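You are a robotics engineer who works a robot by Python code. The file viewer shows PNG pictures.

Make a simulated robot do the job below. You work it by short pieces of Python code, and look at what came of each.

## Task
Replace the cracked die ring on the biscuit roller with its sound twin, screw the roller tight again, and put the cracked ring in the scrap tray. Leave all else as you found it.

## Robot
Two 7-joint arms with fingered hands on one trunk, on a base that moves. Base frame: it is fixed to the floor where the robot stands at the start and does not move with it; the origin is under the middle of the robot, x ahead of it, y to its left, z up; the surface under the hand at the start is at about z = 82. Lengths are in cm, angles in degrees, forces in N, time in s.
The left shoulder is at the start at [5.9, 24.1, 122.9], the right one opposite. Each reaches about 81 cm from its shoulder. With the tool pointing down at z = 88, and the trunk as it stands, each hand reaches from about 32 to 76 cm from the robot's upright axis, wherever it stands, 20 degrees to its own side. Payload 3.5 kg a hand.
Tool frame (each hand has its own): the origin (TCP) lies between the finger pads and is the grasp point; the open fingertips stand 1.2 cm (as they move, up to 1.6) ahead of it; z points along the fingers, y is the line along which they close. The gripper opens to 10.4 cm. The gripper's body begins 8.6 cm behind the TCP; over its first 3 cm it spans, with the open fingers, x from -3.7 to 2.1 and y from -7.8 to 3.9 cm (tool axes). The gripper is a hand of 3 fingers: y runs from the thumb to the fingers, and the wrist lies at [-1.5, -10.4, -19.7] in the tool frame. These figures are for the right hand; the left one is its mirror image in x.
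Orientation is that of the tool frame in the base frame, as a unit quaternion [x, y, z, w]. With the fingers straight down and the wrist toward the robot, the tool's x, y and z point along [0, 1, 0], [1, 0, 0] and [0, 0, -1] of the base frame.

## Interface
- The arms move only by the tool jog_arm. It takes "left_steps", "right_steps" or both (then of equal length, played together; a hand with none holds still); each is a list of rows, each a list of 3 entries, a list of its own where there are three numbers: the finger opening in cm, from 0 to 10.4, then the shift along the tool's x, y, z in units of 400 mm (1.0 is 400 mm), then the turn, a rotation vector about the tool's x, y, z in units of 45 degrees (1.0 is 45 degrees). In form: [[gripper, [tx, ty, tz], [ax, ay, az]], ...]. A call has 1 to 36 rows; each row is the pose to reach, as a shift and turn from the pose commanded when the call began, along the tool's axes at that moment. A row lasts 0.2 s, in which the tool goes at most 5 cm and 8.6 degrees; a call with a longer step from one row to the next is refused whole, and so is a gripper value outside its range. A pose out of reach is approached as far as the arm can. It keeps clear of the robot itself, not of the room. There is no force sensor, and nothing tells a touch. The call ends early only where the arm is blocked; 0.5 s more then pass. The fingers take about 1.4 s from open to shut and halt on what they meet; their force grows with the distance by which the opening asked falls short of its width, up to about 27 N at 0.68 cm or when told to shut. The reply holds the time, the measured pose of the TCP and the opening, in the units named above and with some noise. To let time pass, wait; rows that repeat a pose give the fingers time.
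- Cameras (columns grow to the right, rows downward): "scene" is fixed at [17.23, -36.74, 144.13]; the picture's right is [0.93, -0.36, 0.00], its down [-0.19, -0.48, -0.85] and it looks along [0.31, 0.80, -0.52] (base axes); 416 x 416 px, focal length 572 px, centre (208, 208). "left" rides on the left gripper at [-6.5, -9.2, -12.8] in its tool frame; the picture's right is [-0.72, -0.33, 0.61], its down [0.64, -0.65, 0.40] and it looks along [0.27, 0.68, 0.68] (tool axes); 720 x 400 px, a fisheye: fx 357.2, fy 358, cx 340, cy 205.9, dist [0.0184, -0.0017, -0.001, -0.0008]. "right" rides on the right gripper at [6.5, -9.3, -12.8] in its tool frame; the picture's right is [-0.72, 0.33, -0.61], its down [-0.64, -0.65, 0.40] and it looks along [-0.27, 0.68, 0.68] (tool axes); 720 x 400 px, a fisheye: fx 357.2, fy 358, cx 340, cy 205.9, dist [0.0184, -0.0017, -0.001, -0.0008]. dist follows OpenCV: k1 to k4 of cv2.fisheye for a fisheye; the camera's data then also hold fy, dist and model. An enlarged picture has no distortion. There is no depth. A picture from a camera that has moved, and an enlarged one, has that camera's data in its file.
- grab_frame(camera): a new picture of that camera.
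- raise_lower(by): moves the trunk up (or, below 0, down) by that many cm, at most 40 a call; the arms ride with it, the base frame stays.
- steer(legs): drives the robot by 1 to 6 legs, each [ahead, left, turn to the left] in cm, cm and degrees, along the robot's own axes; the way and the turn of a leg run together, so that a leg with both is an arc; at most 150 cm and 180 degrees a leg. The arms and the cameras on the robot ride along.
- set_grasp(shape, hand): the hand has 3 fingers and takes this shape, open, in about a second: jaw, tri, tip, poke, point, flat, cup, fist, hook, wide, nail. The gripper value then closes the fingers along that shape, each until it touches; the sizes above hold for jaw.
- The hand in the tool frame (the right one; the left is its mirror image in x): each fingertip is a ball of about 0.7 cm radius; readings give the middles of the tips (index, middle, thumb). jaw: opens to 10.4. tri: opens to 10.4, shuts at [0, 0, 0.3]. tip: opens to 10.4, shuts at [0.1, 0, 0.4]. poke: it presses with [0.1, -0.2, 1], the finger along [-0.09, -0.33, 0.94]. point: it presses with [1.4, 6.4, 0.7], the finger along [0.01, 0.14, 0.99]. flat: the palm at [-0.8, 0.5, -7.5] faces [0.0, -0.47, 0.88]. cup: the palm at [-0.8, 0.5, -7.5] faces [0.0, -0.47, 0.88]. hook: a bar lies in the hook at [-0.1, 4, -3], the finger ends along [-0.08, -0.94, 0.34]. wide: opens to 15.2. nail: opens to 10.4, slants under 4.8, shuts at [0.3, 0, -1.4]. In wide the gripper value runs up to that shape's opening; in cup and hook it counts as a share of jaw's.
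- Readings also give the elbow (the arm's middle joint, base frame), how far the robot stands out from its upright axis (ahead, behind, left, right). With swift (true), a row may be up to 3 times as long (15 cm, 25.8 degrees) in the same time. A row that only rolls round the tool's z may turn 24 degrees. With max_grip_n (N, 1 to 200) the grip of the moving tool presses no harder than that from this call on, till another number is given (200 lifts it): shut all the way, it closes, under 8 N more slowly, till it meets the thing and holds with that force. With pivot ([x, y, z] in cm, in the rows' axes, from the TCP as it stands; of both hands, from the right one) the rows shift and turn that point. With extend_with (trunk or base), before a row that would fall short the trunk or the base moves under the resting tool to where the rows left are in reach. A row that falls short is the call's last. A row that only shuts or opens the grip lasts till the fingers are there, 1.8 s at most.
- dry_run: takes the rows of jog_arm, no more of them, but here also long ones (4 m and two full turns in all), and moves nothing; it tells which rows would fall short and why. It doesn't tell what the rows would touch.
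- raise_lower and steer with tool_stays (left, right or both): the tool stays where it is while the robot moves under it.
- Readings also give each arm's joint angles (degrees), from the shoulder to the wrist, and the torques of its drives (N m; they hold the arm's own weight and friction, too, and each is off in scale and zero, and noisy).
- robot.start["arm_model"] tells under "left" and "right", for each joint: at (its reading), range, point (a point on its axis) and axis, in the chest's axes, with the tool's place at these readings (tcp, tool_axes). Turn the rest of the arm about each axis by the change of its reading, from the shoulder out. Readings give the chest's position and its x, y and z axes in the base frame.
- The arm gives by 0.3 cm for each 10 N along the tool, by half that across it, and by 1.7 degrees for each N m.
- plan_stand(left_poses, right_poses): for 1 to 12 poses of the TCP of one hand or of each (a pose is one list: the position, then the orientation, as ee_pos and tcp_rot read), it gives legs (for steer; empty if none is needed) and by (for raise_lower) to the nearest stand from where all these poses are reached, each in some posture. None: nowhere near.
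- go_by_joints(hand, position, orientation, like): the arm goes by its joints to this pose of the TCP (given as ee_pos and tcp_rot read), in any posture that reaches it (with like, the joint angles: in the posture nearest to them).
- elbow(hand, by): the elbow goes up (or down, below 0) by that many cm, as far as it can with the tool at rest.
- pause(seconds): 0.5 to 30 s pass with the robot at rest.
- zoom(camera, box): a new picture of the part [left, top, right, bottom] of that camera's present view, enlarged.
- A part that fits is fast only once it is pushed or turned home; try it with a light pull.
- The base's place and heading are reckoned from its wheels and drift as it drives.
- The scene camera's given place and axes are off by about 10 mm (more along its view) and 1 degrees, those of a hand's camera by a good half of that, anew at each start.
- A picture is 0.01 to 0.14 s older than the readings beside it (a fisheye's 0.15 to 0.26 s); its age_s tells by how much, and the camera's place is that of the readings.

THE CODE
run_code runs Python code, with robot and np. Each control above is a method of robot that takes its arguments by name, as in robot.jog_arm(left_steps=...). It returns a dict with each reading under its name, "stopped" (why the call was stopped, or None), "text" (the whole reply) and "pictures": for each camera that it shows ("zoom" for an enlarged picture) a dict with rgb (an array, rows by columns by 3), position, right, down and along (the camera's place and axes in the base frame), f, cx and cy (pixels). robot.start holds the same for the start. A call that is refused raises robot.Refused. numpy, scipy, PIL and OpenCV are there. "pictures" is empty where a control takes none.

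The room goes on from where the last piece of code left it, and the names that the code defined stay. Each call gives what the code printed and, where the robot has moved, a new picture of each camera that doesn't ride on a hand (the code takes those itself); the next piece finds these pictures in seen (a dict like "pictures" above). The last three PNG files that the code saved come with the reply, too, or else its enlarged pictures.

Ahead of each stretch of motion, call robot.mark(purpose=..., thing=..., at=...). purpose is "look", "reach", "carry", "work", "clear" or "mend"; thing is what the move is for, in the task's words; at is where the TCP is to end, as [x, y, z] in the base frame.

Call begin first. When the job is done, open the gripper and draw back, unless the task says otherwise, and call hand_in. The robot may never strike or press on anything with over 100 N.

Request:
begin()

```text
The code runs in /workdir/runs/start0.
clock: 0.0
left_ee_pos: [40.45, 30.15, 115.72]
left_tcp_rot: [0.708, 0.707, 0.0, 0.0]
left_finger_gap: 10.38
left_shape: jaw
left_fingertips: [[-0.63, 5.84, 0.29], [1.08, 5.91, 0.4], [0.01, -5.92, 0.19]]
left_joint angles: [60.5, 57.3, -14.2, 133.7, 69.9, -114.9, 48.3]
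left_joint torques: [6.67, 3.27, 3.65, -0.65, -0.26, 0.45, 0.06]
left_elbow: [21.22, 48.88, 115.24]
right_ee_pos: [47.31, -0.39, 114.98]
right_tcp_rot: [0.707, 0.708, 0.0, 0.0]
right_finger_gap: 10.34
right_shape: jaw
right_fingertips: [[0.59, 5.81, 0.34], [-1.1, 5.92, 0.4], [0.02, -5.84, 0.13]]
right_joint angles: [100.0, 13.3, -71.4, 105.1, -119.8, 106.3, -98.0]
right_joint torques: [13.52, 0.37, 6.12, 1.18, -0.69, -0.25, 0.27]
right_elbow: [35.38, -28.29, 125.98]
trunk travel left (down, up): [-32.5, 42.9]
robot x, y, heading: [-0.03, -0.21, -0.2]
stands out: [54.9, 24.0, 56.8, 34.2]
chest position: [3.89, 0.01, 122.99]
chest axes: [[0.9941, 0.0, -0.1082], [0.0, 1.0, 0.0], [0.1082, 0.0, 0.9941]]
at 0 s; pictures: scene
```

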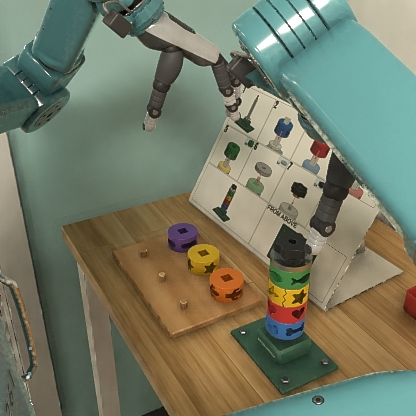

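```python
import numpy as np, cv2, json
from PIL import Image
print(robot.start.keys())
print(robot.start['arm_model'])
def save(p,name):
    Image.fromarray(p['rgb']).save(name)
for c in ['left','right']:
    r=robot.grab_frame(camera=c)
    p=r['pictures'][c]
    print({k:v for k,v in p.items() if k!='rgb'})
    save(p,c+'0.png')
r=robot.zoom(camera='scene',box=[200,200,360,400])
p=r['pictures']['zoom']; print({k:v for k,v in p.items() if k!='rgb'}, p['rgb'].shape)
save(p,'z0.png')
```

```text
dict_keys(['stopped', 'text', 'clock', 'left_ee_pos', 'left_tcp_rot', 'left_finger_gap', 'left_shape', 'left_fingertips', 'left_joint angles', 'left_joint torques', 'left_elbow', 'right_ee_pos', 'right_tcp_rot', 'right_finger_gap', 'right_shape', 'right_fingertips', 'right_joint angles', 'right_joint torques', 'right_elbow', 'trunk travel left (down, up)', 'robot x, y, heading', 'stands out', 'chest position', 'chest axes', 'pictures', 'arm_model'])
{'left': {'at': [60.49, 57.27, -14.24, 133.67, 69.94, -114.94, 48.34], 'range': [[-66.0, 170.0], [-23.0, 147.0], [-147.0, 147.0], [2.0, 144.0], [-164.0, 164.0], [-115.0, 115.0], [-172.0, 172.0]], 'point': [[2.0, 17.35, 0.0], [2.0, 24.05, 0.0], [6.26, 31.66, -2.41], [18.08, 49.04, -5.9], [21.7, 44.49, 1.43], [24.56, 31.68, 15.07], [28.32, 31.68, 11.06]], 'axis': [[0.0, -1.0, 0.0], [0.4926, 0.0, 0.8703], [-0.4705, -0.8413, 0.2663], [0.5884, -0.524, -0.6157], [-0.1507, 0.6771, -0.7203], [-0.5443, -0.6651, -0.5113], [-0.6847, 0.0001, 0.7288]], 'slides': [False, False, False, False, False, False, False], 'tcp': [37.08, 30.16, -3.41], 'tool_axes': [[-0.0003, 1.0, -0.0003], [0.9941, 0.0003, 0.1082], [0.1082, -0.0003, -0.9941]]}, 'right': {'at': [99.96, 13.34, -71.38, 105.1, -119.78, 106.33, -98.0], 'range': [[-66.0, 170.0], [-23.0, 147.0],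 [-147.0, 147.0], [2.0, 144.0], [-164.0, 164.0], [-115.0, 115.0], [-172.0, 172.0]], 'point': [[2.0, -17.35, 0.0], [2.0, -24.05, 0.0], [10.67, -26.14, 1.52], [31.36, -28.36, 6.09], [33.3, -19.84, 9.46], [31.49, -1.85, 15.07], [35.26, -1.85, 11.06]], 'axis': [[0.0, -1.0, 0.0], [0.173, 0.0, -0.9849], [0.9584, -0.2307, 0.1683], [-0.2364, -0.3106, 0.9207], [-0.0951, 0.9504, 0.2962], [-0.7218, 0.1391, -0.678], [0.6846, -0.0001, -0.7289]], 'slides': [False, False, False, False, False, False, False], 'tcp': [44.01, -0.34, -3.42], 'tool_axes': [[0.0, 1.0, -0.0001], [0.9941, 0.0, 0.1081], [0.1081, -0.0001, -0.9941]]}}
{'position': array([ 31.21,  23.68, 128.52]), 'right': array([-0.3246, -0.7194, -0.6141]), 'down': array([-0.6526,  0.6403, -0.4052]), 'along': array([ 0.6847,  0.2692, -0.6773]), 'f': 357.2, 'cx': 340.0, 'cy': 205.9, 'fy': 358.0, 'dist': array([ 0.0184, -0.0017, -0.001 , -0.0008]), 'model': 'fisheye', 'age_s': 0.213}
{'position': array([ 37.93,   6.23, 127.7 ]), 'right': array([ 0.3284, -0.7192,  0.6123]), 'down': array([-0.6531, -0.6412, -0.4029]), 'along': array([ 0.6824, -0.2676, -0.6803]), 'f': 357.2, 'cx': 340.0, 'cy': 205.9, 'fy': 358.0, 'dist': array([ 0.0184, -0.0017, -0.001 , -0.0008]), 'model': 'fisheye', 'age_s': 0.258}
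{'position': array([ 17.23, -36.74, 144.13]), 'right': array([ 0.9339, -0.3576,  0.    ]), 'down': array([-0.1855, -0.4846, -0.8548]), 'along': array([ 0.3057,  0.7983, -0.5189]), 'f': 1188.7, 'cx': 58.2, 'cy': 16.6, 'age_s': 0.082} (416, 416, 3)
at 0 s; pictures: left0.png, right0.png, z0.png
```

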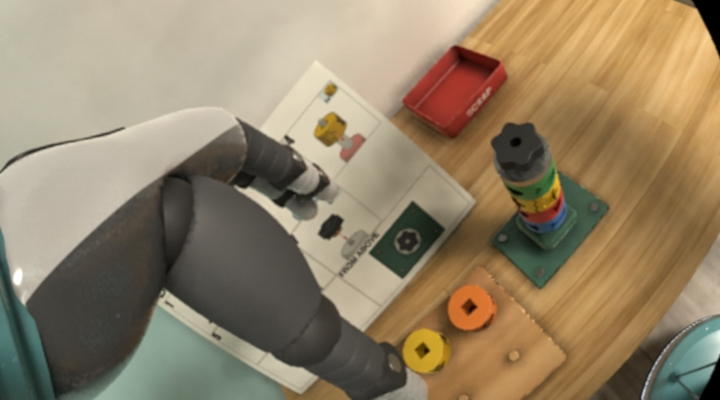

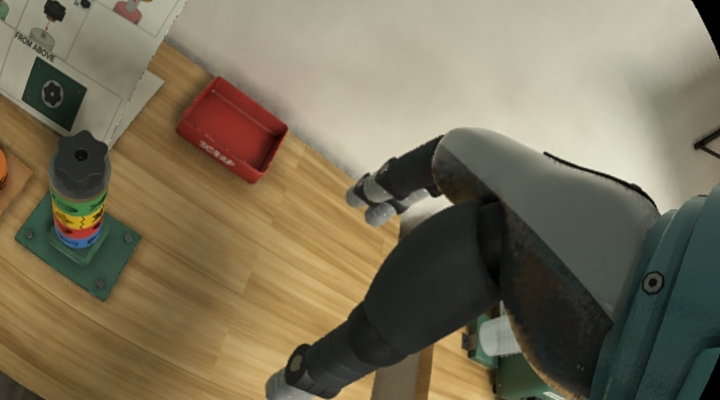

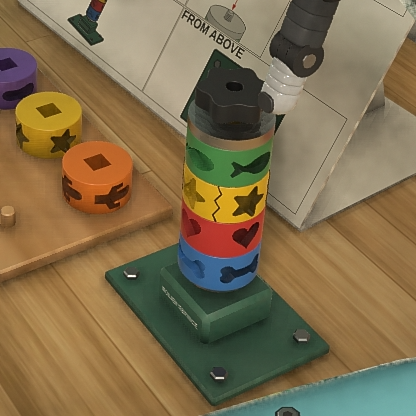

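```python
Z={}
def zoom(cam,box,name):
    r=robot.zoom(camera=cam,box=box); p=r['pictures']['zoom']; Z[name]=p
    im=Image.fromarray(p['rgb']); s=2 if max(im.size)<500 else 1
    im.resize((im.size[0]*s,im.size[1]*s),Image.LANCZOS).save(name+'.png'); return p
zoom('scene',[190,80,340,230],'card')
zoom('scene',[245,220,335,350],'roller')
zoom('scene',[110,205,270,345],'spares')
```

```text
at 0 s; pictures: card.png, roller.png, spares.png
```

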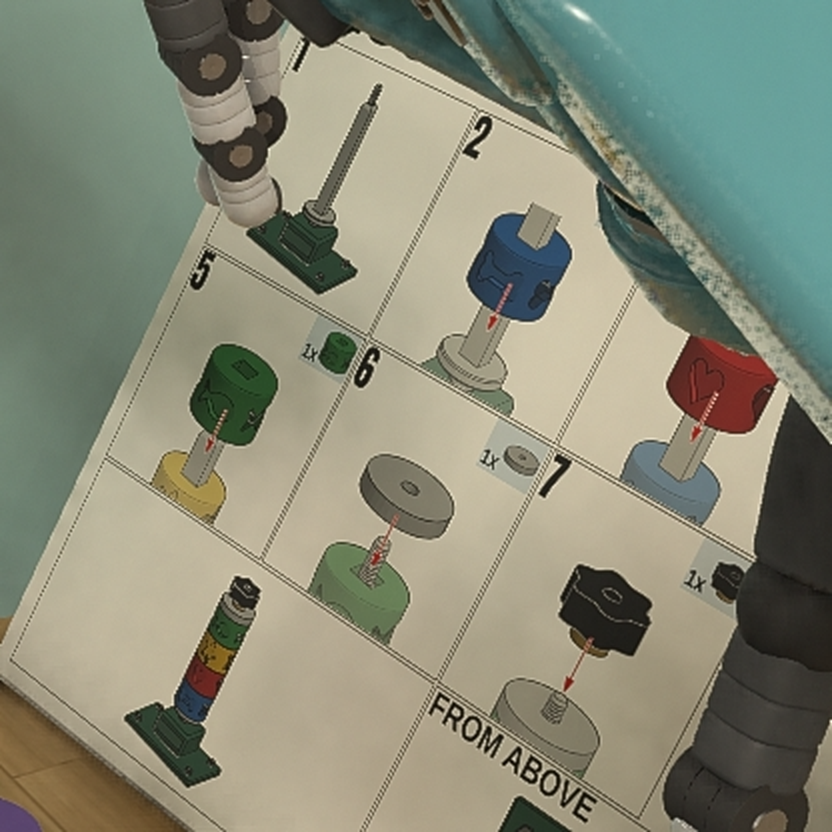

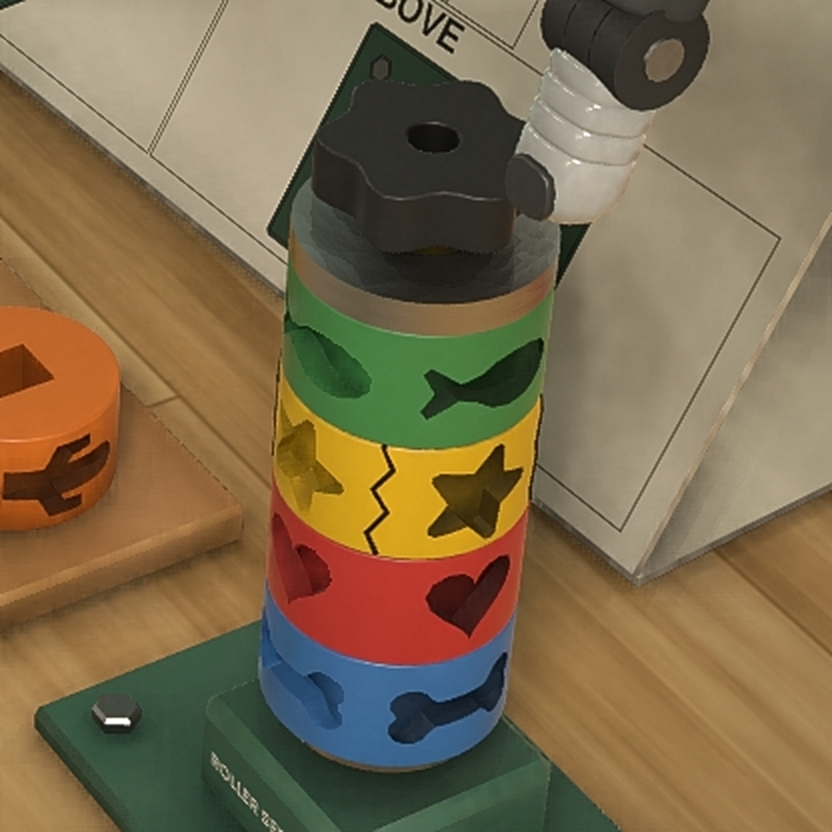

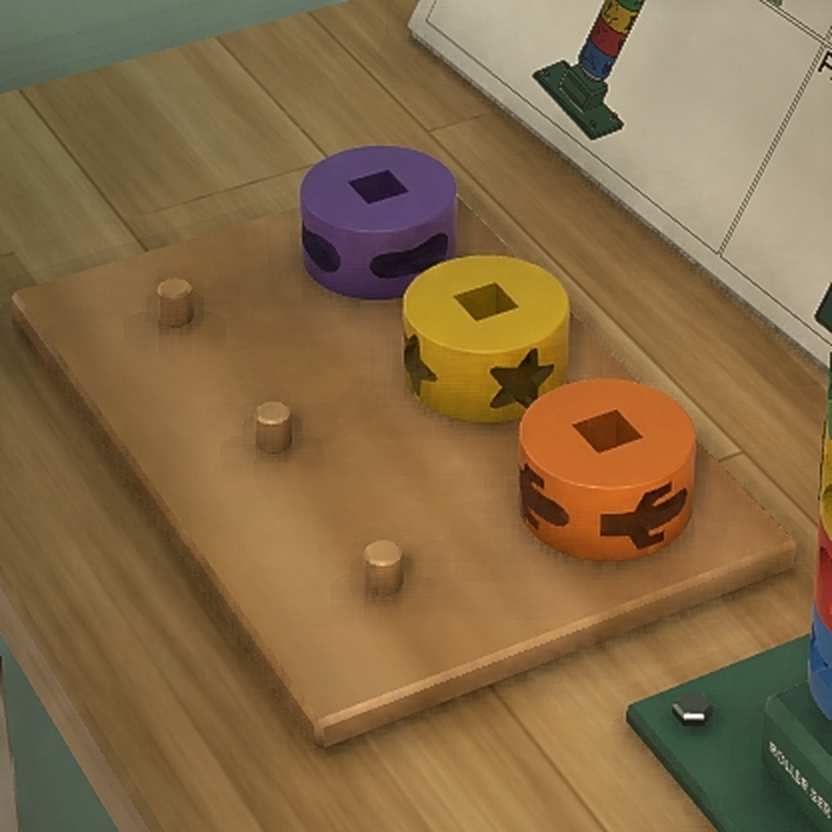

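```python
p=zoom('right',[0,110,180,310],'r_roller'); print({k:v for k,v in p.items() if k!='rgb'}, p['rgb'].shape)
p=zoom('left',[460,105,650,300],'l_roller'); print({k:v for k,v in p.items() if k!='rgb'}, p['rgb'].shape)
p=zoom('left',[380,250,580,400],'l_spares'); print({k:v for k,v in p.items() if k!='rgb'}, p['rgb'].shape)
```

```text
{'position': array([ 37.93,   6.23, 127.7 ]), 'right': array([ 0.3284, -0.7192,  0.6123]), 'down': array([-0.6531, -0.6412, -0.4029]), 'along': array([ 0.6824, -0.2676, -0.6803]), 'f': 757.7, 'cx': 1082.4, 'cy': 345.9, 'age_s': 0.258} (720, 720, 3)
{'position': array([ 31.21,  23.68, 128.52]), 'right': array([-0.3246, -0.7194, -0.6141]), 'down': array([-0.6526,  0.6403, -0.4052]), 'along': array([ 0.6847,  0.2692, -0.6773]), 'f': 845.1, 'cx': -294.6, 'cy': 371.8, 'age_s': 0.213} (720, 720, 3)
{'position': array([ 31.21,  23.68, 128.52]), 'right': array([-0.3246, -0.7194, -0.6141]), 'down': array([-0.6526,  0.6403, -0.4052]), 'along': array([ 0.6847,  0.2692, -0.6773]), 'f': 924.6, 'cx': -104.6, 'cy': -30.0, 'age_s': 0.213} (720, 720, 3)
at 0 s; pictures: r_roller.png, l_roller.png, l_spares.png
```

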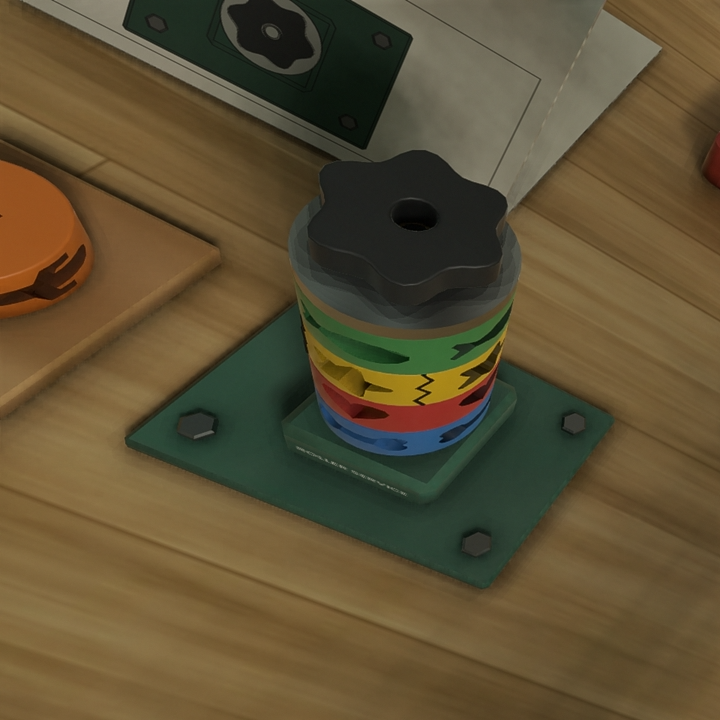

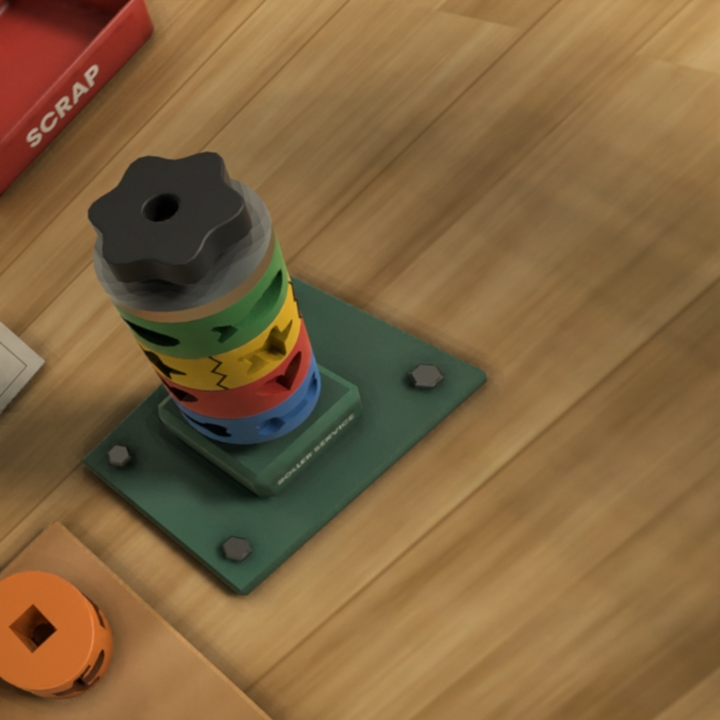

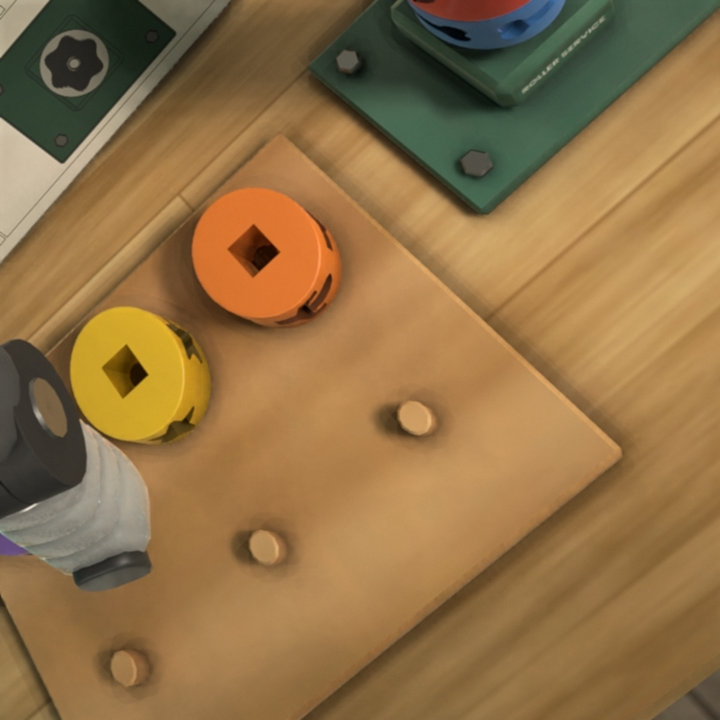

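```python
p=zoom('right',[0,0,200,150],'r_card')
p=zoom('left',[280,50,480,290],'l_card')
p=zoom('right',[160,60,310,200],'r_tray')
```

```text
at 0 s; pictures: r_card.png, l_card.png, r_tray.png
```

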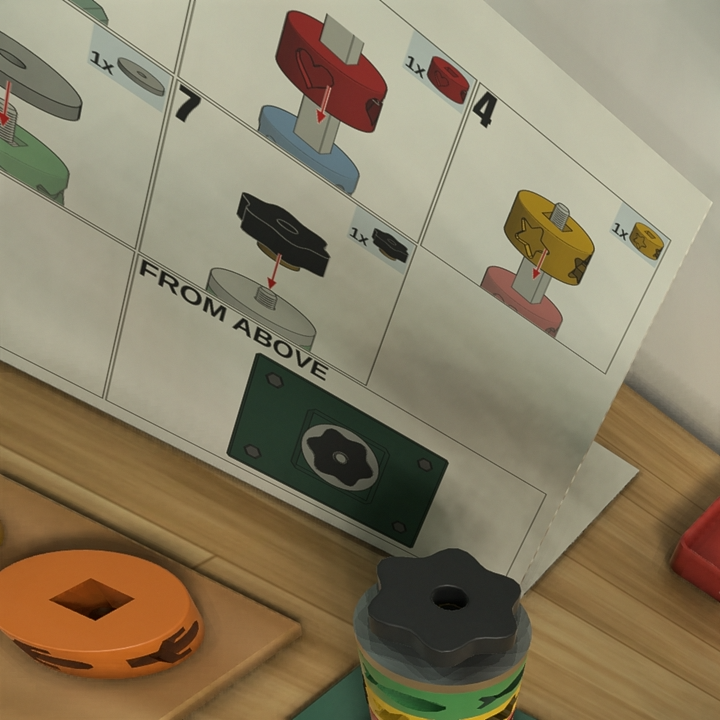

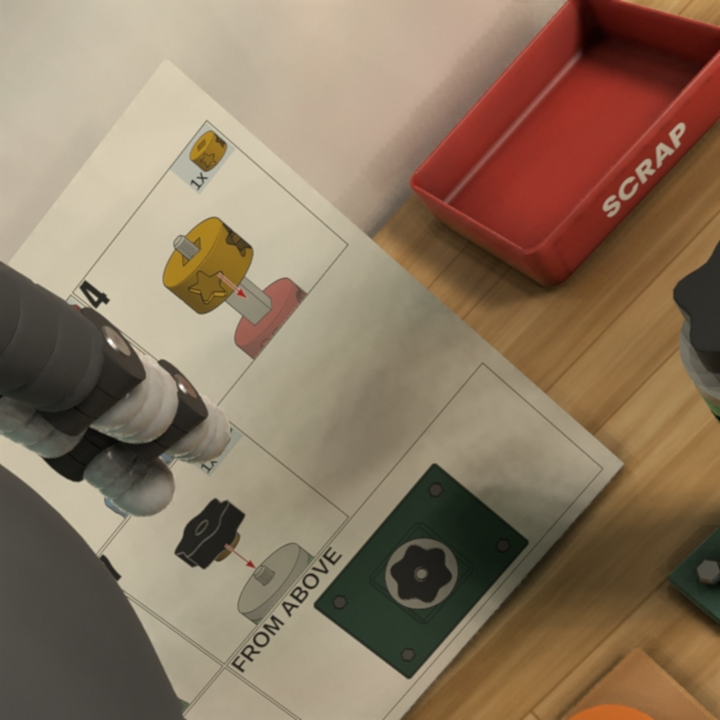

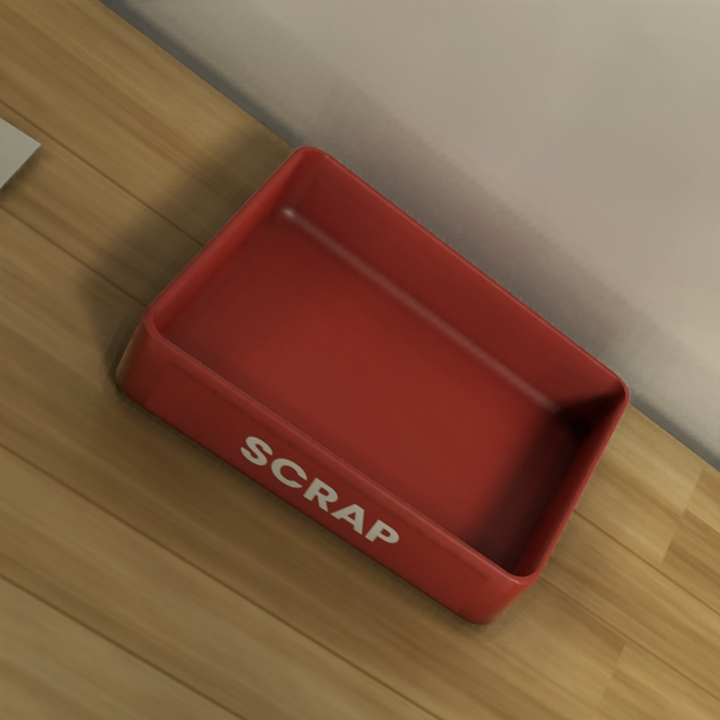

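```python
from scipy.spatial.transform import Rotation as Rot
from scipy.optimize import least_squares
np.set_printoptions(precision=2,suppress=True,linewidth=150)
def ray(p,u,v):
    if p.get('model')=='fisheye':
        K=np.array([[p['f'],0,p['cx']],[0,p['fy'],p['cy']],[0,0,1]])
        x,y=cv2.fisheye.undistortPoints(np.array([[[u,v]]],float),K,np.array(p['dist']))[0,0]
    else:
        x=(u-p['cx'])/p['f']; y=(v-p['cy'])/p['f']
    d=np.array(p['right'])*x+np.array(p['down'])*y+np.array(p['along'])
    return np.array(p['position'],float),d/np.linalg.norm(d)
def proj(p,P):
    P=np.atleast_2d(np.array(P,float))-np.array(p['position'])
    c=np.stack([P@np.array(p['right']),P@np.array(p['down']),P@np.array(p['along'])],1)
    if p.get('model')=='fisheye':
        r=np.hypot(c[:,0],c[:,1]); th=np.arctan2(r,c[:,2]); k=p['dist']
        td=th*(1+k[0]*th**2+k[1]*th**4+k[2]*th**6+k[3]*th**8)
        return np.stack([p['cx']+p['f']*td*c[:,0]/r,p['cy']+p['fy']*td*c[:,1]/r],1)
    return np.stack([p['cx']+p['f']*c[:,0]/c[:,2],p['cy']+p['f']*c[:,1]/c[:,2]],1)
def tri(rays):
    A=np.zeros((3,3));b=np.zeros(3)
    for o,d in rays:
        M=np.eye(3)-np.outer(d,d);A+=M;b+=M@o
    P=np.linalg.solve(A,b)
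    return P,np.array([np.linalg.norm(np.cross(P-o,d)) for o,d in rays])
def onz(p,u,v,z):
    o,d=ray(p,u,v); return o+d*(z-o[2])/d[2]
obs={
 'knob':[('roller',433/2,137/2),('r_roller',415,214),('l_roller',161,207)],
 'boltNL':[('roller',117/2,709/2),('r_roller',196,423),('l_roller',236,548)],
 'boltNR':[('r_roller',476,542),('l_roller',426,375)],
 'orange':[('spares',607/2,431/2),('l_spares',254,250),('r_card',92,599)],
 'yellow':[('spares',485/2,302/2),('l_spares',125,371)],
 'peg1':[('spares',383/2,552/2),('l_spares',415,418)],
 'peg2':[('spares',273/2,412/2),('l_spares',265,547)],
 'peg3':[('spares',174/2,288/2),('l_spares',126,667)],
 'boardFR':[('spares',793/2,541/2),('l_spares',281,134),('r_roller',219,248)],
 'boardNR':[('spares',320/2,724/2),('l_spares',620,452)],
 'plateNL':[('roller',36/2,712/2),('r_roller',126,438),('l_roller',243,592)],
 'trayNL':[('r_tray',148,322),('l_card',541,251)],
 'trayFL':[('r_tray',305,148),('l_card',413,183)],
}
for k,v in obs.items():
    print(k,*tri([ray(Z[n],u,w) for n,u,w in v]))
```

```text
knob [ 49.43  16.78 101.83] [0.15 0.22 0.1 ]
boltNL [45.12 21.81 83.04] [0.26 0.2  0.25]
boltNR [46.38 11.05 83.96] [0.15 0.15]
orange [46.25 31.25 85.91] [0.28 0.2  0.13]
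yellow [45.2  39.37 85.61] [0.28 0.28]
peg1 [38.28 29.96 84.38] [0.34 0.34]
peg2 [37.15 37.94 84.3 ] [0.4 0.4]
peg3 [35.97 45.85 84.31] [0.43 0.43]
boardFR [51.14 27.5  82.92] [0.21 0.25 0.15]
boardNR [34.56 24.9  83.1 ] [0.37 0.37]
plateNL [43.55 22.92 82.52] [0.23 0.21 0.27]
trayNL [70.78 18.   86.82] [0.21 0.21]
trayFL [83.13 20.1  86.18] [0.05 0.05]
at 0 s; pictures: none, as the robot has not moved
```

```python
R0=np.array([[0,1,0],[1,0,0],[0,0,-1]],float)
def Rz(a): return Rot.from_euler('z',a,degrees=True).as_matrix()
def RY(psi): return Rz(psi)@R0
def yaw_of(R): return np.degrees(np.arctan2(R[1,1],R[0,1]))
last=robot.start
CMD={h:[np.array(last[h+'_ee_pos'],float),RY(0),10.4] for h in ['left','right']}
def mkrow(h,p,R,g):
    p0,Rc,_=CMD[h]
    t=Rc.T@(np.array(p,float)-p0)/40
    a=np.degrees(Rot.from_matrix(Rc.T@R).as_rotvec())/45
    return [float(g),[float(x) for x in t],[float(x) for x in a]]
K=np.array([49.4,16.8,101.0])
for h,seq in [('right',[0,20,40,60,80,100,120,140,160]),('right',[0,-20,-40,-60,-80]),('left',[0,20,40,60,80,100,120]),('left',[0,-20,-40,-60,-80,-100,-120,-140,-160])]:
    rows=[mkrow(h,K+[0,0,4],RY(0),8)]+[mkrow(h,K,RY(a),8) for a in seq]
    r=robot.dry_run(**{h+'_steps':rows})
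    print(h,seq,r['text'],'\n')
cards={
 'cardBR':[('roller',640/2,582/2),('l_card',623,465)],
 'cardTR':[('r_card',712,203),('l_card',166,60)],
 'fr':[('r_card',546,493),('l_card',483,363),('roller',779/2,239/2)],
}
for k,v in cards.items():
    print(k,*tri([ray(Z[n],u,w) for n,u,w in v]))
print(onz(Z['spares'],410/2,35/2,82))
```

```text
right [0, 20, 40, 60, 80, 100, 120, 140, 160] right hand would fall short: row 6, 7, 8, 9, 10 (row 6: joint 7 at its end (1 is at the shoulder); short by 0.0 cm and 13.0 degrees; no clear posture reaches the last pose from here; it does with the base 7.1 cm ahead and 7.1 to the left and the trunk moved by -15.0; with extend_with the robot looks for a place from which the rows are in reach)
right fingertips at the last pose, as now bent (base frame): [[43.7, 18.3, 100.7], [44.2, 19.9, 100.6], [54.9, 14.8, 100.8]] 

right [0, -20, -40, -60, -80] right hand would fall short: row 3, 4, 5, 6 (row 3: joint 2 at its end (1 is at the shoulder); short by 0.1 cm and 6.0 degrees; no clear posture reaches the last pose from here; it does with the base 14.1 cm ahead and 14.1 to the left; with extend_with the robot looks for a place from which the rows are in reach)
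right fingertips at the last pose, as now bent (base frame): [[51.0, 11.2, 100.7], [49.3, 10.8, 100.6], [48.3, 22.7, 100.8]] 

left [0, 20, 40, 60, 80, 100, 120] every row is in reach
left fingertips at the last pose, as now bent (base frame): [[47.0, 22.1, 100.7], [45.4, 21.4, 100.6], [52.3, 11.7, 100.8]] 

left [0, -20, -40, -60, -80, -100, -120, -140, -160] every row is in reach
left fingertips at the last pose, as now bent (base frame): [[43.7, 15.4, 100.7], [44.2, 13.8, 100.6], [54.9, 18.8, 100.8]] 

cardBR [60.01 22.34 81.73] [0.17 0.17]
cardTR [ 74.2   25.63 108.19] [0.21 0.21]
fr [64.1  24.26 90.22] [0.2  0.08 0.14]
[50.94 62.71 82.  ]
at 0 s; pictures: scene
```

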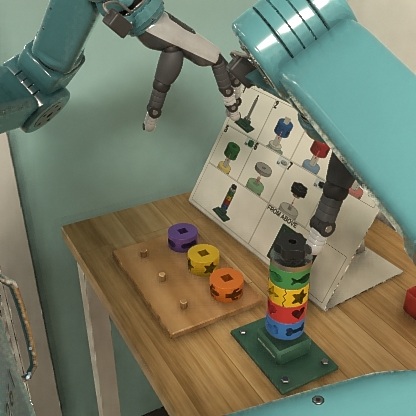

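```python
import time
VIEWS={}
def capture(cam,name,boxes=None):
    t=time.time()
    full=robot.grab_frame(camera=cam)['pictures'][cam]
    if boxes is None:
        if cam=='scene': boxes=[[x,y,x+104,y+104] for x in (60,149,238,312) for y in (80,160,240,312)]
        else: boxes=[[x,y,x+160,y+160] for x in (0,140,280,420,560) for y in (0,120,240)]
    tiles=[robot.zoom(camera=cam,box=b)['pictures']['zoom'] for b in boxes]
    VIEWS[name]=dict(cam=cam,full=full,tiles=tiles)
    print(name,len(tiles),'tiles',round(time.time()-t,1),'s', np.std([t['position'] for t in tiles],0), full['position'])
capture('scene','S0'); capture('left','L0'); capture('right','R0')
def sample(view,P,corr=lambda p:p):
    sh=P.shape[:-1]; Q=P.reshape(-1,3)
    out=np.zeros((len(Q),3),np.uint8); best=np.zeros(len(Q))
    for t in view['tiles']:
        tc=corr(t); H,W=t['rgb'].shape[:2]
        uv=proj(tc,Q); front=((Q-tc['position'])@tc['along'])>0.5
        m=np.minimum(np.minimum(uv[:,0],W-1-uv[:,0]),np.minimum(uv[:,1],H-1-uv[:,1]))*front
        sel=m>best
        if sel.any():
            img=cv2.remap(t['rgb'],uv[:,0].reshape(sh).astype(np.float32),uv[:,1].reshape(sh).astype(np.float32),cv2.INTER_LINEAR).reshape(-1,3)
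            out[sel]=img[sel]; best[sel]=m[sel]
    return out.reshape(sh+(3,))
def grid(c,ex,ey,w,h,res):
    u=(np.arange(int(round(w/res)))-(int(round(w/res))-1)/2)*res; v=(np.arange(int(round(h/res)))-(int(round(h/res))-1)/2)*res
    return np.array(c,float)+u[None,:,None]*np.array(ex,float)+v[:,None,None]*np.array(ey,float)
EX=[0,-1,0];EY=[-1,0,0]
G=grid([53,22,82],EX,EY,70,50,0.08)
ims=[sample(VIEWS[n],G) for n in ['S0','L0','R0']]
for n,i in zip('abc',ims): Image.fromarray(i).save('o_'+n+'.png')
```

```text
S0 16 tiles 5.1 s [0. 0. 0.] [ 17.23 -36.74 144.13]
L0 15 tiles 14.6 s [0. 0. 0.] [ 31.21  23.68 128.52]
R0 15 tiles 14.6 s [0. 0. 0.] [ 37.93   6.23 127.7 ]
at 0 s; pictures: o_a.png, o_b.png, o_c.png
```

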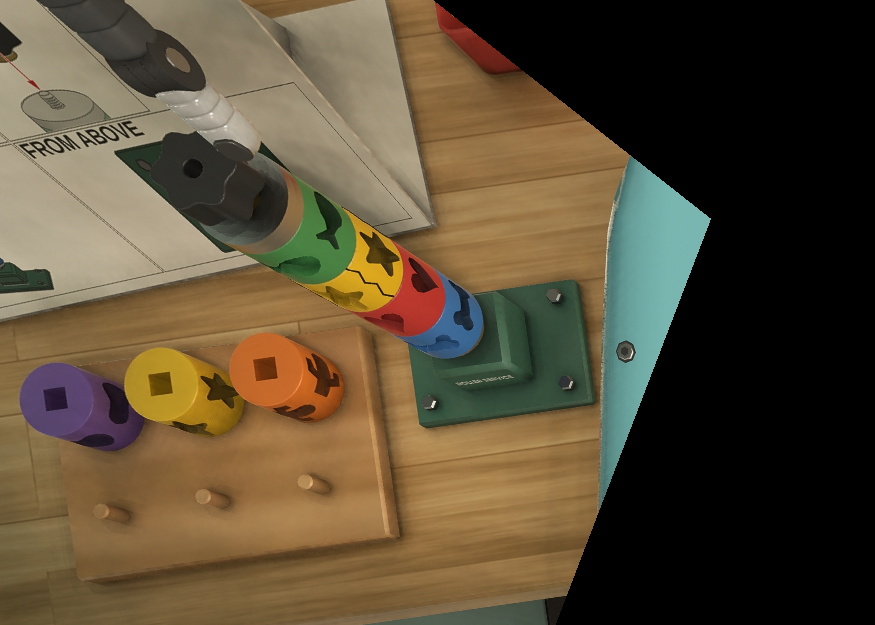

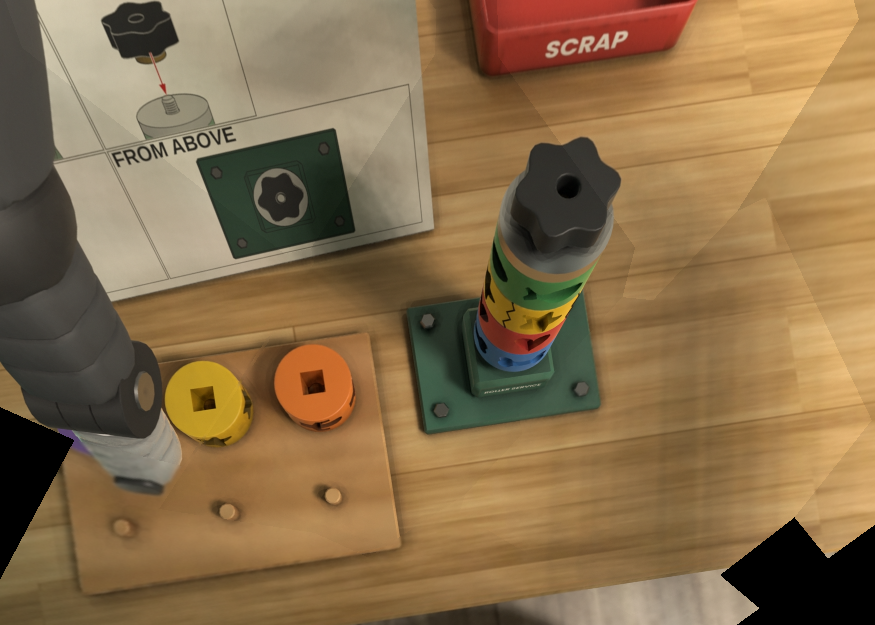

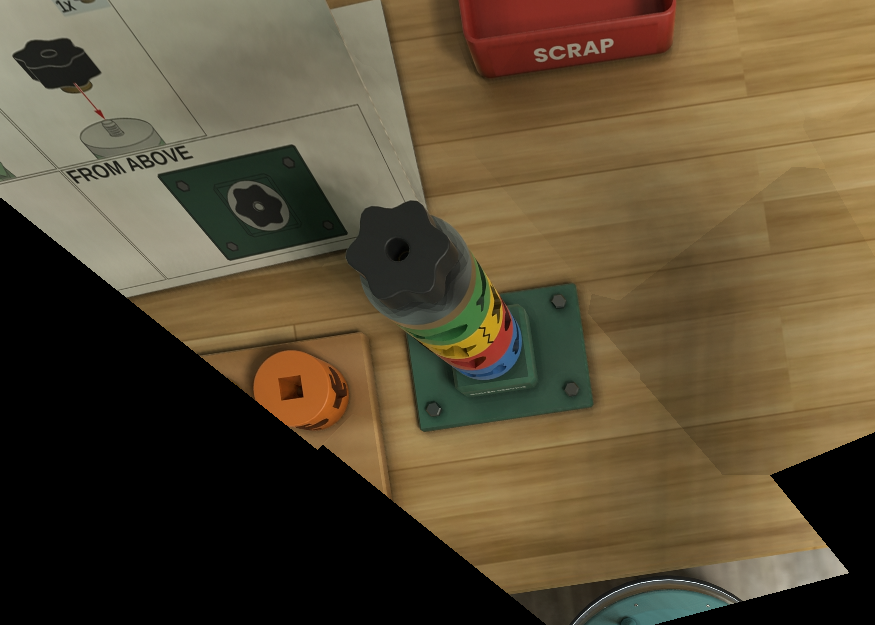

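```python
def unit(v): v=np.array(v,float); return v/np.linalg.norm(v)
CAL={c:np.zeros(6) for c in ['scene','left','right']}   # rotvec (deg) and shift (cm) in camera axes
def camR(p):
    R=np.stack([p['right'],p['down'],p['along']],1); U,_,Vt=np.linalg.svd(R); return U@Vt
def corrected(p,cam,cal=None,dv=None):
    c=CAL[cam] if cal is None else cal
    if dv is not None: c=c+dv
    R=camR(p); R2=R@Rot.from_rotvec(np.radians(c[:3])).as_matrix()
    q=dict(p); q['position']=np.array(p['position'])+R@c[3:]; q['right'],q['down'],q['along']=R2.T
    return q
DV={}
def vcorr(n): return lambda t: corrected(t,VIEWS[n]['cam'],dv=DV.get(n))
def vsample(n,G): return sample(VIEWS[n],G,vcorr(n))
cBR=np.array([60.01,22.34,81.73]);cTR=np.array([74.2,25.63,108.19]);cBL=np.array([50.94,62.71,82])
cex=unit(cBR-cBL); cey=unit(cBR-cTR); cey=unit(cey-cex*(cey@cex))
Gc=grid(cBR-cex*20.5-cey*15,cex,cey,43,32,0.05)
ims=[vsample(n,Gc) for n in ['S0','L0','R0']]
for n,i in zip('abc',ims): Image.fromarray(i).save('o_'+n+'.png')
```

```text
at 0 s; pictures: o_a.png, o_b.png, o_c.png
```

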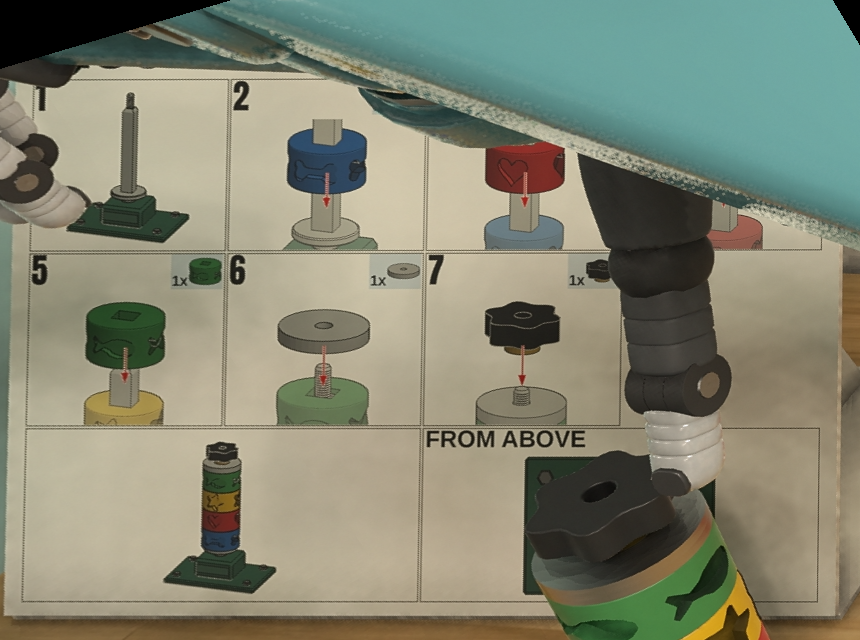

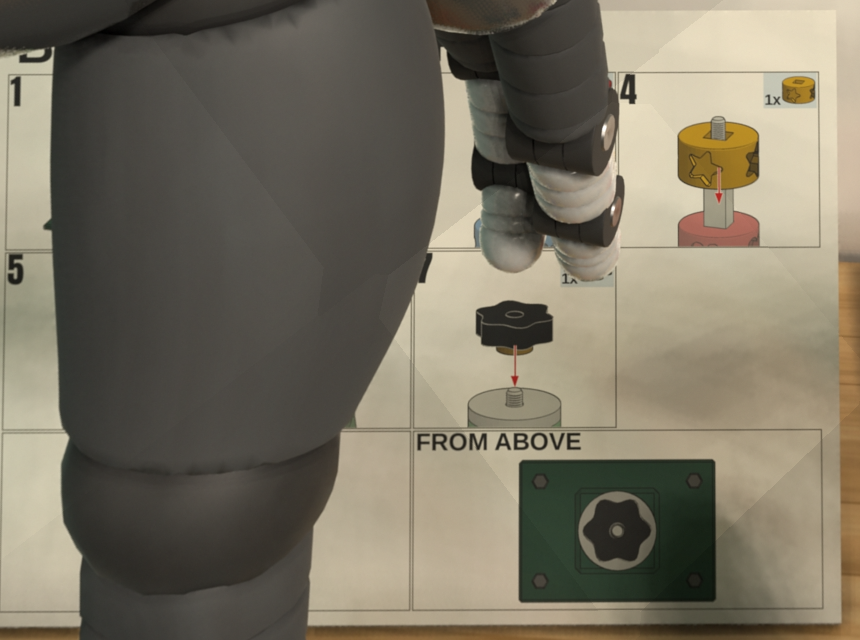

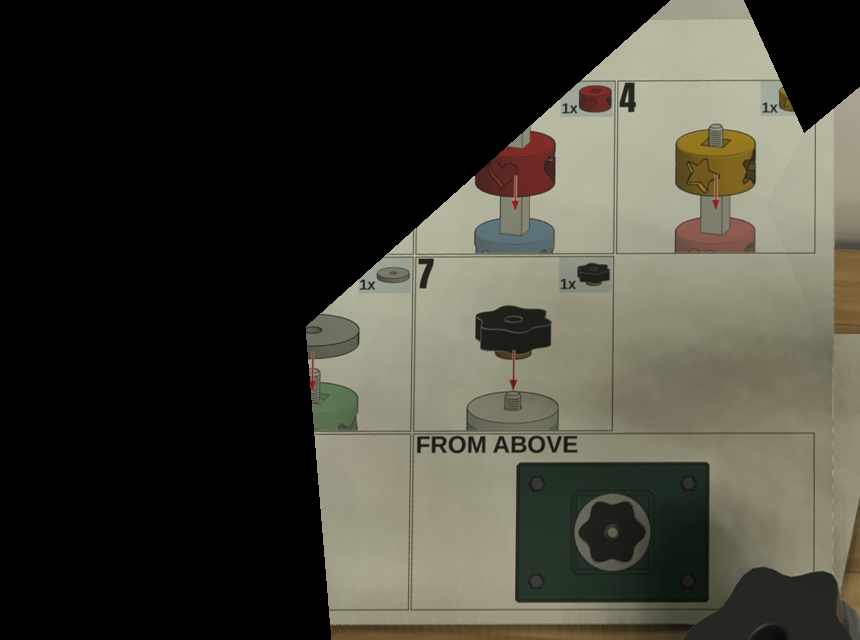

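```python
FE={}   # name -> dict(P, ex, ey, size, ref, obs{view:dir in camera axes})
def camdir(n,P):
    c=vcorr(n)(VIEWS[n]['full']); d=camR(c).T@(np.array(P)-c['position']); return d/np.linalg.norm(d)
def addf(name,ref,P,ex,ey,size,kind='g',grp=None):
    FE[name]=dict(P=np.array(P,float),ex=np.array(ex,float),ey=np.array(ey,float),size=size,ref=ref,kind=kind,grp=grp,obs={ref:camdir(ref,P)})
def prep(im,kind):
    g=cv2.cvtColor(im,cv2.COLOR_RGB2GRAY).astype(np.float32)
    if kind=='hole':
        top=np.percentile(g,75); g=np.clip(g/top,0.72,0.9)
    return cv2.GaussianBlur(g,(0,0),1.2)
def onplane(n,d,P,nrm):
    c=vcorr(n)(VIEWS[n]['full']); w=camR(c)@d; return c['position']+w*((P-c['position'])@nrm)/(w@nrm)
def match(name,n,search=1.0,thr=0.8,res=0.025):
    f=FE[name]; nrm=np.cross(f['ex'],f['ey'])
    if n==f['ref']: return
    Pr=onplane(f['ref'],f['obs'][f['ref']],f['P'],nrm)
    T=vsample(f['ref'],grid(Pr,f['ex'],f['ey'],f['size'],f['size'],res))
    k=int(round(search/res)); S=vsample(n,grid(Pr,f['ex'],f['ey'],(T.shape[1]+2*k)*res,(T.shape[0]+2*k)*res,res))
    f['obs'].pop(n,None)
    if (S.sum(2)==0).mean()>0.3: return
    m=cv2.matchTemplate(prep(S,f['kind']),prep(T,f['kind']),cv2.TM_CCOEFF_NORMED)
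    _,mx,_,(j,i)=cv2.minMaxLoc(m)
    if mx<thr or not(0<i<2*k and 0<j<2*k): return mx
    dj=0.5*(m[i,j-1]-m[i,j+1])/(m[i,j-1]-2*m[i,j]+m[i,j+1]); di=0.5*(m[i-1,j]-m[i+1,j])/(m[i-1,j]-2*m[i,j]+m[i+1,j])
    f['obs'][n]=camdir(n,Pr+(j+dj-k)*res*f['ex']+(i+di-k)*res*f['ey']); return mx
def cpt(u,v): return Gc[int(v),int(u)]
for i,(u,v) in enumerate([(440,443),(500,443),(560,443),(537,483),(688,483),(536,581),(688,581),(612,532),(512,322),(512,400),(425,272),(590,278),(625,95),(715,140),(705,178),(715,225),(590,100),(512,175),(515,230),(385,278),(810,436),(410,606),(612,428)]):
    addf('c%d'%i,'R0',cpt(u,v),cex,cey,2.4,grp='card')
for i,(u,v) in enumerate([(130,105),(128,210),(242,97),(325,140),(325,215),(40,270),(125,318),(124,385),(200,272),(237,270),(324,328),(323,380),(221,455),(221,520),(220,572),(420,600)]):
    addf('d%d'%i,'S0',cpt(u,v),cex,cey,2.4,grp='card')
def gpt(n,u,v,z):
    P=G[int(v),int(u)]; c=VIEWS[n]['full']['position']; return c+(P-c)*(z-c[2])/(P[2]-c[2])
for nm,u,v,z,s,kind,grp in [('bNL',440,410,83.1,1.7,'g','bolt'),('bNR',581,388,83.1,1.7,'g','bolt'),('bFL',427,320,83.1,1.7,'g','bolt'),('orange',313,382,86,2.8,'hole','ring'),('yellow',203,399,86,2.8,'hole','ring'),
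      ('peg1',333,495,84.3,1.4,'g','peg'),('peg2',228,511,84.3,1.4,'g','peg'),('peg3',121,527,84.3,1.4,'g','peg'),('knob',568,186,101.8,2.2,'g',None),('joint',294,328,82,1.4,'g','table')]:
    addf(nm,'L0',gpt('L0',u,v,z),EX,EY,s,kind,grp)
addf('bFR','R0',gpt('R0',559,301,83.1),EX,EY,1.7,'g','bolt')
addf('purple','S0',gpt('S0',56,398,86),EX,EY,2.8,'hole','ring')
tex=Rz(8)@[0,-1,0]
addf('scr1','L0',gpt('L0',560,48,84.3),tex,[0,0,-1],2.5);addf('scr2','L0',gpt('L0',612,41,84.3),tex,[0,0,-1],2.5)
for k in FE:
    print(k,[ (n,None if (m:=match(k,n,1.1)) is None else round(m,2)) for n in VIEWS if n!=FE[k]['ref']],end='; ')
def BA(verbose=True):
    names=[k for k in FE if len(FE[k]['obs'])>=2]; vs=list(VIEWS); cams=['scene','left','right']
    x0=np.concatenate([CAL[c] for c in cams]+[DV.get(v,np.zeros(6)) for v in vs]+[FE[k]['P'] for k in names])
    ob={v:[(i,FE[k]['obs'][v]) for i,k in enumerate(names) if v in FE[k]['obs']] for v in vs}
    ob={v:(np.array([a for a,b in o],int),np.array([b for a,b in o]).reshape(-1,3)) for v,o in ob.items()}
    grp={g:[i for i,k in enumerate(names) if FE[k]['grp']==g] for g in ['bolt','ring','peg','table','card']}
    def res(x,raw=False):
        cal={c:x[6*i:6*i+6] for i,c in enumerate(cams)}; dv=x[18:18+6*len(vs)].reshape(-1,6); P=x[18+6*len(vs):].reshape(-1,3)
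        out=[];rr={}
        for j,v in enumerate(vs):
            idx,D=ob[v]
            if len(idx)==0: continue
            c=corrected(VIEWS[v]['full'],VIEWS[v]['cam'],cal[VIEWS[v]['cam']],dv[j]); q=(P[idx]-c['position'])@camR(c)
            e=np.cross(q,D); rr[v]=np.linalg.norm(e,axis=1)
            s=e/0.025; nn=np.linalg.norm(s,axis=1,keepdims=True)+1e-9
            out.append((s/nn*np.sqrt(4*np.log1p(nn**2/4))).ravel())
        if raw: return rr
        for c in cams:
            k=1 if c=='scene' else 0.55
            out.append(cal[c]/(np.array([.7,.7,.7,.6,.6,1.0])*k))
        for j,v in enumerate(vs): out.append(dv[j]/(np.array([.12,.12,.12,.05,.05,.05]) if VIEWS[v]['cam']!='scene' else 1e-3))
        for g in ['bolt','ring','peg','table']:
            if len(grp[g])>1: z=P[grp[g],2]; out.append((z-z.mean())/0.04)
        Q=P[grp['card']]; Q=Q-Q.mean(0); nrm=np.linalg.svd(Q,full_matrices=False)[2][2]; nrm*=np.sign(nrm[2]); out.append(Q@nrm/0.03)
        return np.concatenate(out)
    s=least_squares(res,x0,method='trf',max_nfev=40); x=s.x
    for i,c in enumerate(cams): CAL[c]=x[6*i:6*i+6]
    for j,v in enumerate(vs): DV[v]=x[18+6*j:24+6*j]
    for i,k in enumerate(names): FE[k]['P']=x[18+6*len(vs):].reshape(-1,3)[i]
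    cov=np.linalg.pinv(s.jac.T@s.jac); sd=np.sqrt(np.diag(cov))
    if verbose:
        print('\ncost',s.cost); 
        for i,c in enumerate(cams): print(c,CAL[c],'+-',sd[6*i:6*i+6])
        for v,e in res(x,True).items(): print(v,len(e),'median',np.median(e).round(3),'max',e.max().round(3),DV[v])
        for i,k in enumerate(names):
            if FE[k]['grp']!='card' and not k.startswith('t_'): print(k,FE[k]['P'],'+-',sd[18+6*len(vs):].reshape(-1,3)[i],len(FE[k]['obs']))
BA()
```

```text
c0 [('S0', 0.99), ('L0', 0.98)]; c1 [('S0', 0.99), ('L0', 0.98)]; c2 [('S0', 0.99), ('L0', 0.99)]; c3 [('S0', 1.0), ('L0', 1.0)]; c4 [('S0', 0.67), ('L0', 1.0)]; c5 [('S0', 0.75), ('L0', 1.0)]; c6 [('S0', 0.42), ('L0', 1.0)]; c7 [('S0', 0.29), ('L0', 0.99)]; c8 [('S0', 1.0), ('L0', 1.0)]; c9 [('S0', 0.98), ('L0', 0.98)]; c10 [('S0', 0.99), ('L0', 0.57)]; c11 [('S0', 0.75), ('L0', 0.52)]; c12 [('S0', 0.22), ('L0', 0.81)]; c13 [('S0', 0.71), ('L0', 1.0)]; c14 [('S0', 0.16), ('L0', 0.99)]; c15 [('S0', 0.54), ('L0', 0.99)]; c16 [('S0', 0.48), ('L0', 0.35)]; c17 [('S0', 0.92), ('L0', 0.5)]; c18 [('S0', 0.99), ('L0', 0.36)]; c19 [('S0', 0.4), ('L0', 0.32)]; c20 [('S0', 0.83), ('L0', 0.48)]; c21 [('S0', 0.99), ('L0', 1.0)]; c22 [('S0', 0.56), ('L0', 0.84)]; d0 [('L0', 0.21), ('R0', None)]; d1 [('L0', 0.24), ('R0', None)]; d2 [('L0', 0.19), ('R0', None)]; d3 [('L0', 0.67), ('R0', None)]; d4 [('L0', 0.06), ('R0', None)]; d5 [('L0', 0.81), ('R0', None)]; d6 [('L0', 0.26), ('R0', None)]; d7 [('L0', 0.17), ('R0', None)]; d8 [('L0', -0.03), ('R0', None)]; d9 [('L0', 0.44), ('R0', None)]; d10 [('L0', 0.52), ('R0', None)]; d11 [('L0', 0.5), ('R0', None)]; d12 [('L0', 0.23), ('R0', None)]; d13 [('L0', 0.16), ('R0', None)]; d14 [('L0', 0.66), ('R0', None)]; d15 [('L0', 0.99), ('R0', 0.99)]; bNL [('S0',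 0.26), ('R0', 0.59)]; bNR [('S0', 0.29), ('R0', 0.76)]; bFL [('S0', 0.45), ('R0', 0.5)]; orange [('S0', 0.99), ('R0', 0.99)]; yellow [('S0', 0.99), ('R0', None)]; peg1 [('S0', 0.73), ('R0', None)]; peg2 [('S0', 0.85), ('R0', None)]; peg3 [('S0', 0.8), ('R0', None)]; knob [('S0', 0.94), ('R0', 0.96)]; joint [('S0', 0.96), ('R0', 0.98)]; bFR [('S0', 0.57), ('L0', 0.36)]; purple [('L0', 0.42), ('R0', None)]; scr1 [('S0', None), ('R0', 0.98)]; scr2 [('S0', None), ('R0', 0.99)]; 
cost 3.7028543384283585
scene [ 0.08 -0.42  0.06  0.17 -0.31  0.11] +- [0.24 0.25 0.26 0.35 0.38 0.81]
left [ 0.23 -0.07  0.1   0.17  0.2   0.44] +- [0.28 0.28 0.25 0.26 0.27 0.35]
right [-0.04 -0.11  0.03  0.19 -0.03 -0.33] +- [0.26 0.25 0.24 0.25 0.23 0.34]
S0 18 median 0.004 max 0.017 [ 0. -0.  0.  0. -0.  0.]
L0 25 median 0.003 max 0.018 [ 0.02 -0.01  0.01  0.    0.    0.  ]
R0 26 median 0.003 max 0.01 [-0.   -0.01  0.    0.   -0.   -0.  ]
orange [45.9  31.12 86.68] +- [0.42 0.42 0.74] 3
yellow [44.72 38.96 86.69] +- [0.42 0.52 0.75] 2
peg2 [36.93 37.7  85.13] +- [0.38 0.49 0.77] 2
peg3 [35.78 45.6  85.13] +- [0.39 0.6  0.77] 2
knob [ 49.17  16.97 102.14] +- [0.41 0.28 0.52] 3
joint [51.62 33.34 82.52] +- [0.49 0.46 0.82] 3
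scr1 [71.88 12.84 84.32] +- [0.76 0.34 0.85] 2
scr2 [72.46  8.9  84.25] +- [0.77 0.34 0.86] 2
at 0 s; pictures: none, as the robot has not moved
```

```python
from PIL import ImageDraw
KN=FE['knob']['P'].copy()
def panel(ims,name):
    Image.fromarray(np.concatenate(ims,1)).save(name)
def gridded(im,res,step=1.0):
    im=im.copy(); H,W=im.shape[:2]; ov=im.copy()
    for k in range(-30,31):
        x=int(round((W-1)/2+k*step/res)); y=int(round((H-1)/2+k*step/res))
        c=(255,0,255) if k==0 else (0,255,255)
        if 0<=x<W: ov[:,x]=c
        if 0<=y<H: ov[y,:]=c
    return (0.6*im+0.4*ov).astype(np.uint8)
def gam(im,g=0.6): return (255*(im/255.)**g).astype(np.uint8)
panel([gridded(gam(vsample(n,grid(KN,EX,EY,7,7,0.0175))),0.0175) for n in ['S0','L0','R0']],'a.png')
# unwrap the stack's mantle
def unwrap(n,c,r,z0,z1,a0,a1,res=0.025):
    a=np.radians(np.linspace(a0,a1,int(np.radians(a1-a0)*r/res))); z=np.arange(z1,z0,-res)
    P=np.stack([c[0]+r*np.cos(a)[None,:]+0*z[:,None],c[1]+r*np.sin(a)[None,:]+0*z[:,None],z[:,None]+0*a[None,:]],2)
    return vsample(n,P)
def side(n,c,w,h,res):
    o=vcorr(n)(VIEWS[n]['full'])['position']; d=unit((np.array(c)-o)*[1,1,0]); ex=np.cross(d,[0,0,1])
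    return gridded(gam(vsample(n,grid(c,ex,[0,0,-1],w,h,res)),0.8),res)
panel([side(n,[KN[0],KN[1],94],9,22,0.025) for n in ['S0','L0','R0']],'b.png')
```

```text
at 0 s; pictures: a.png, b.png
```

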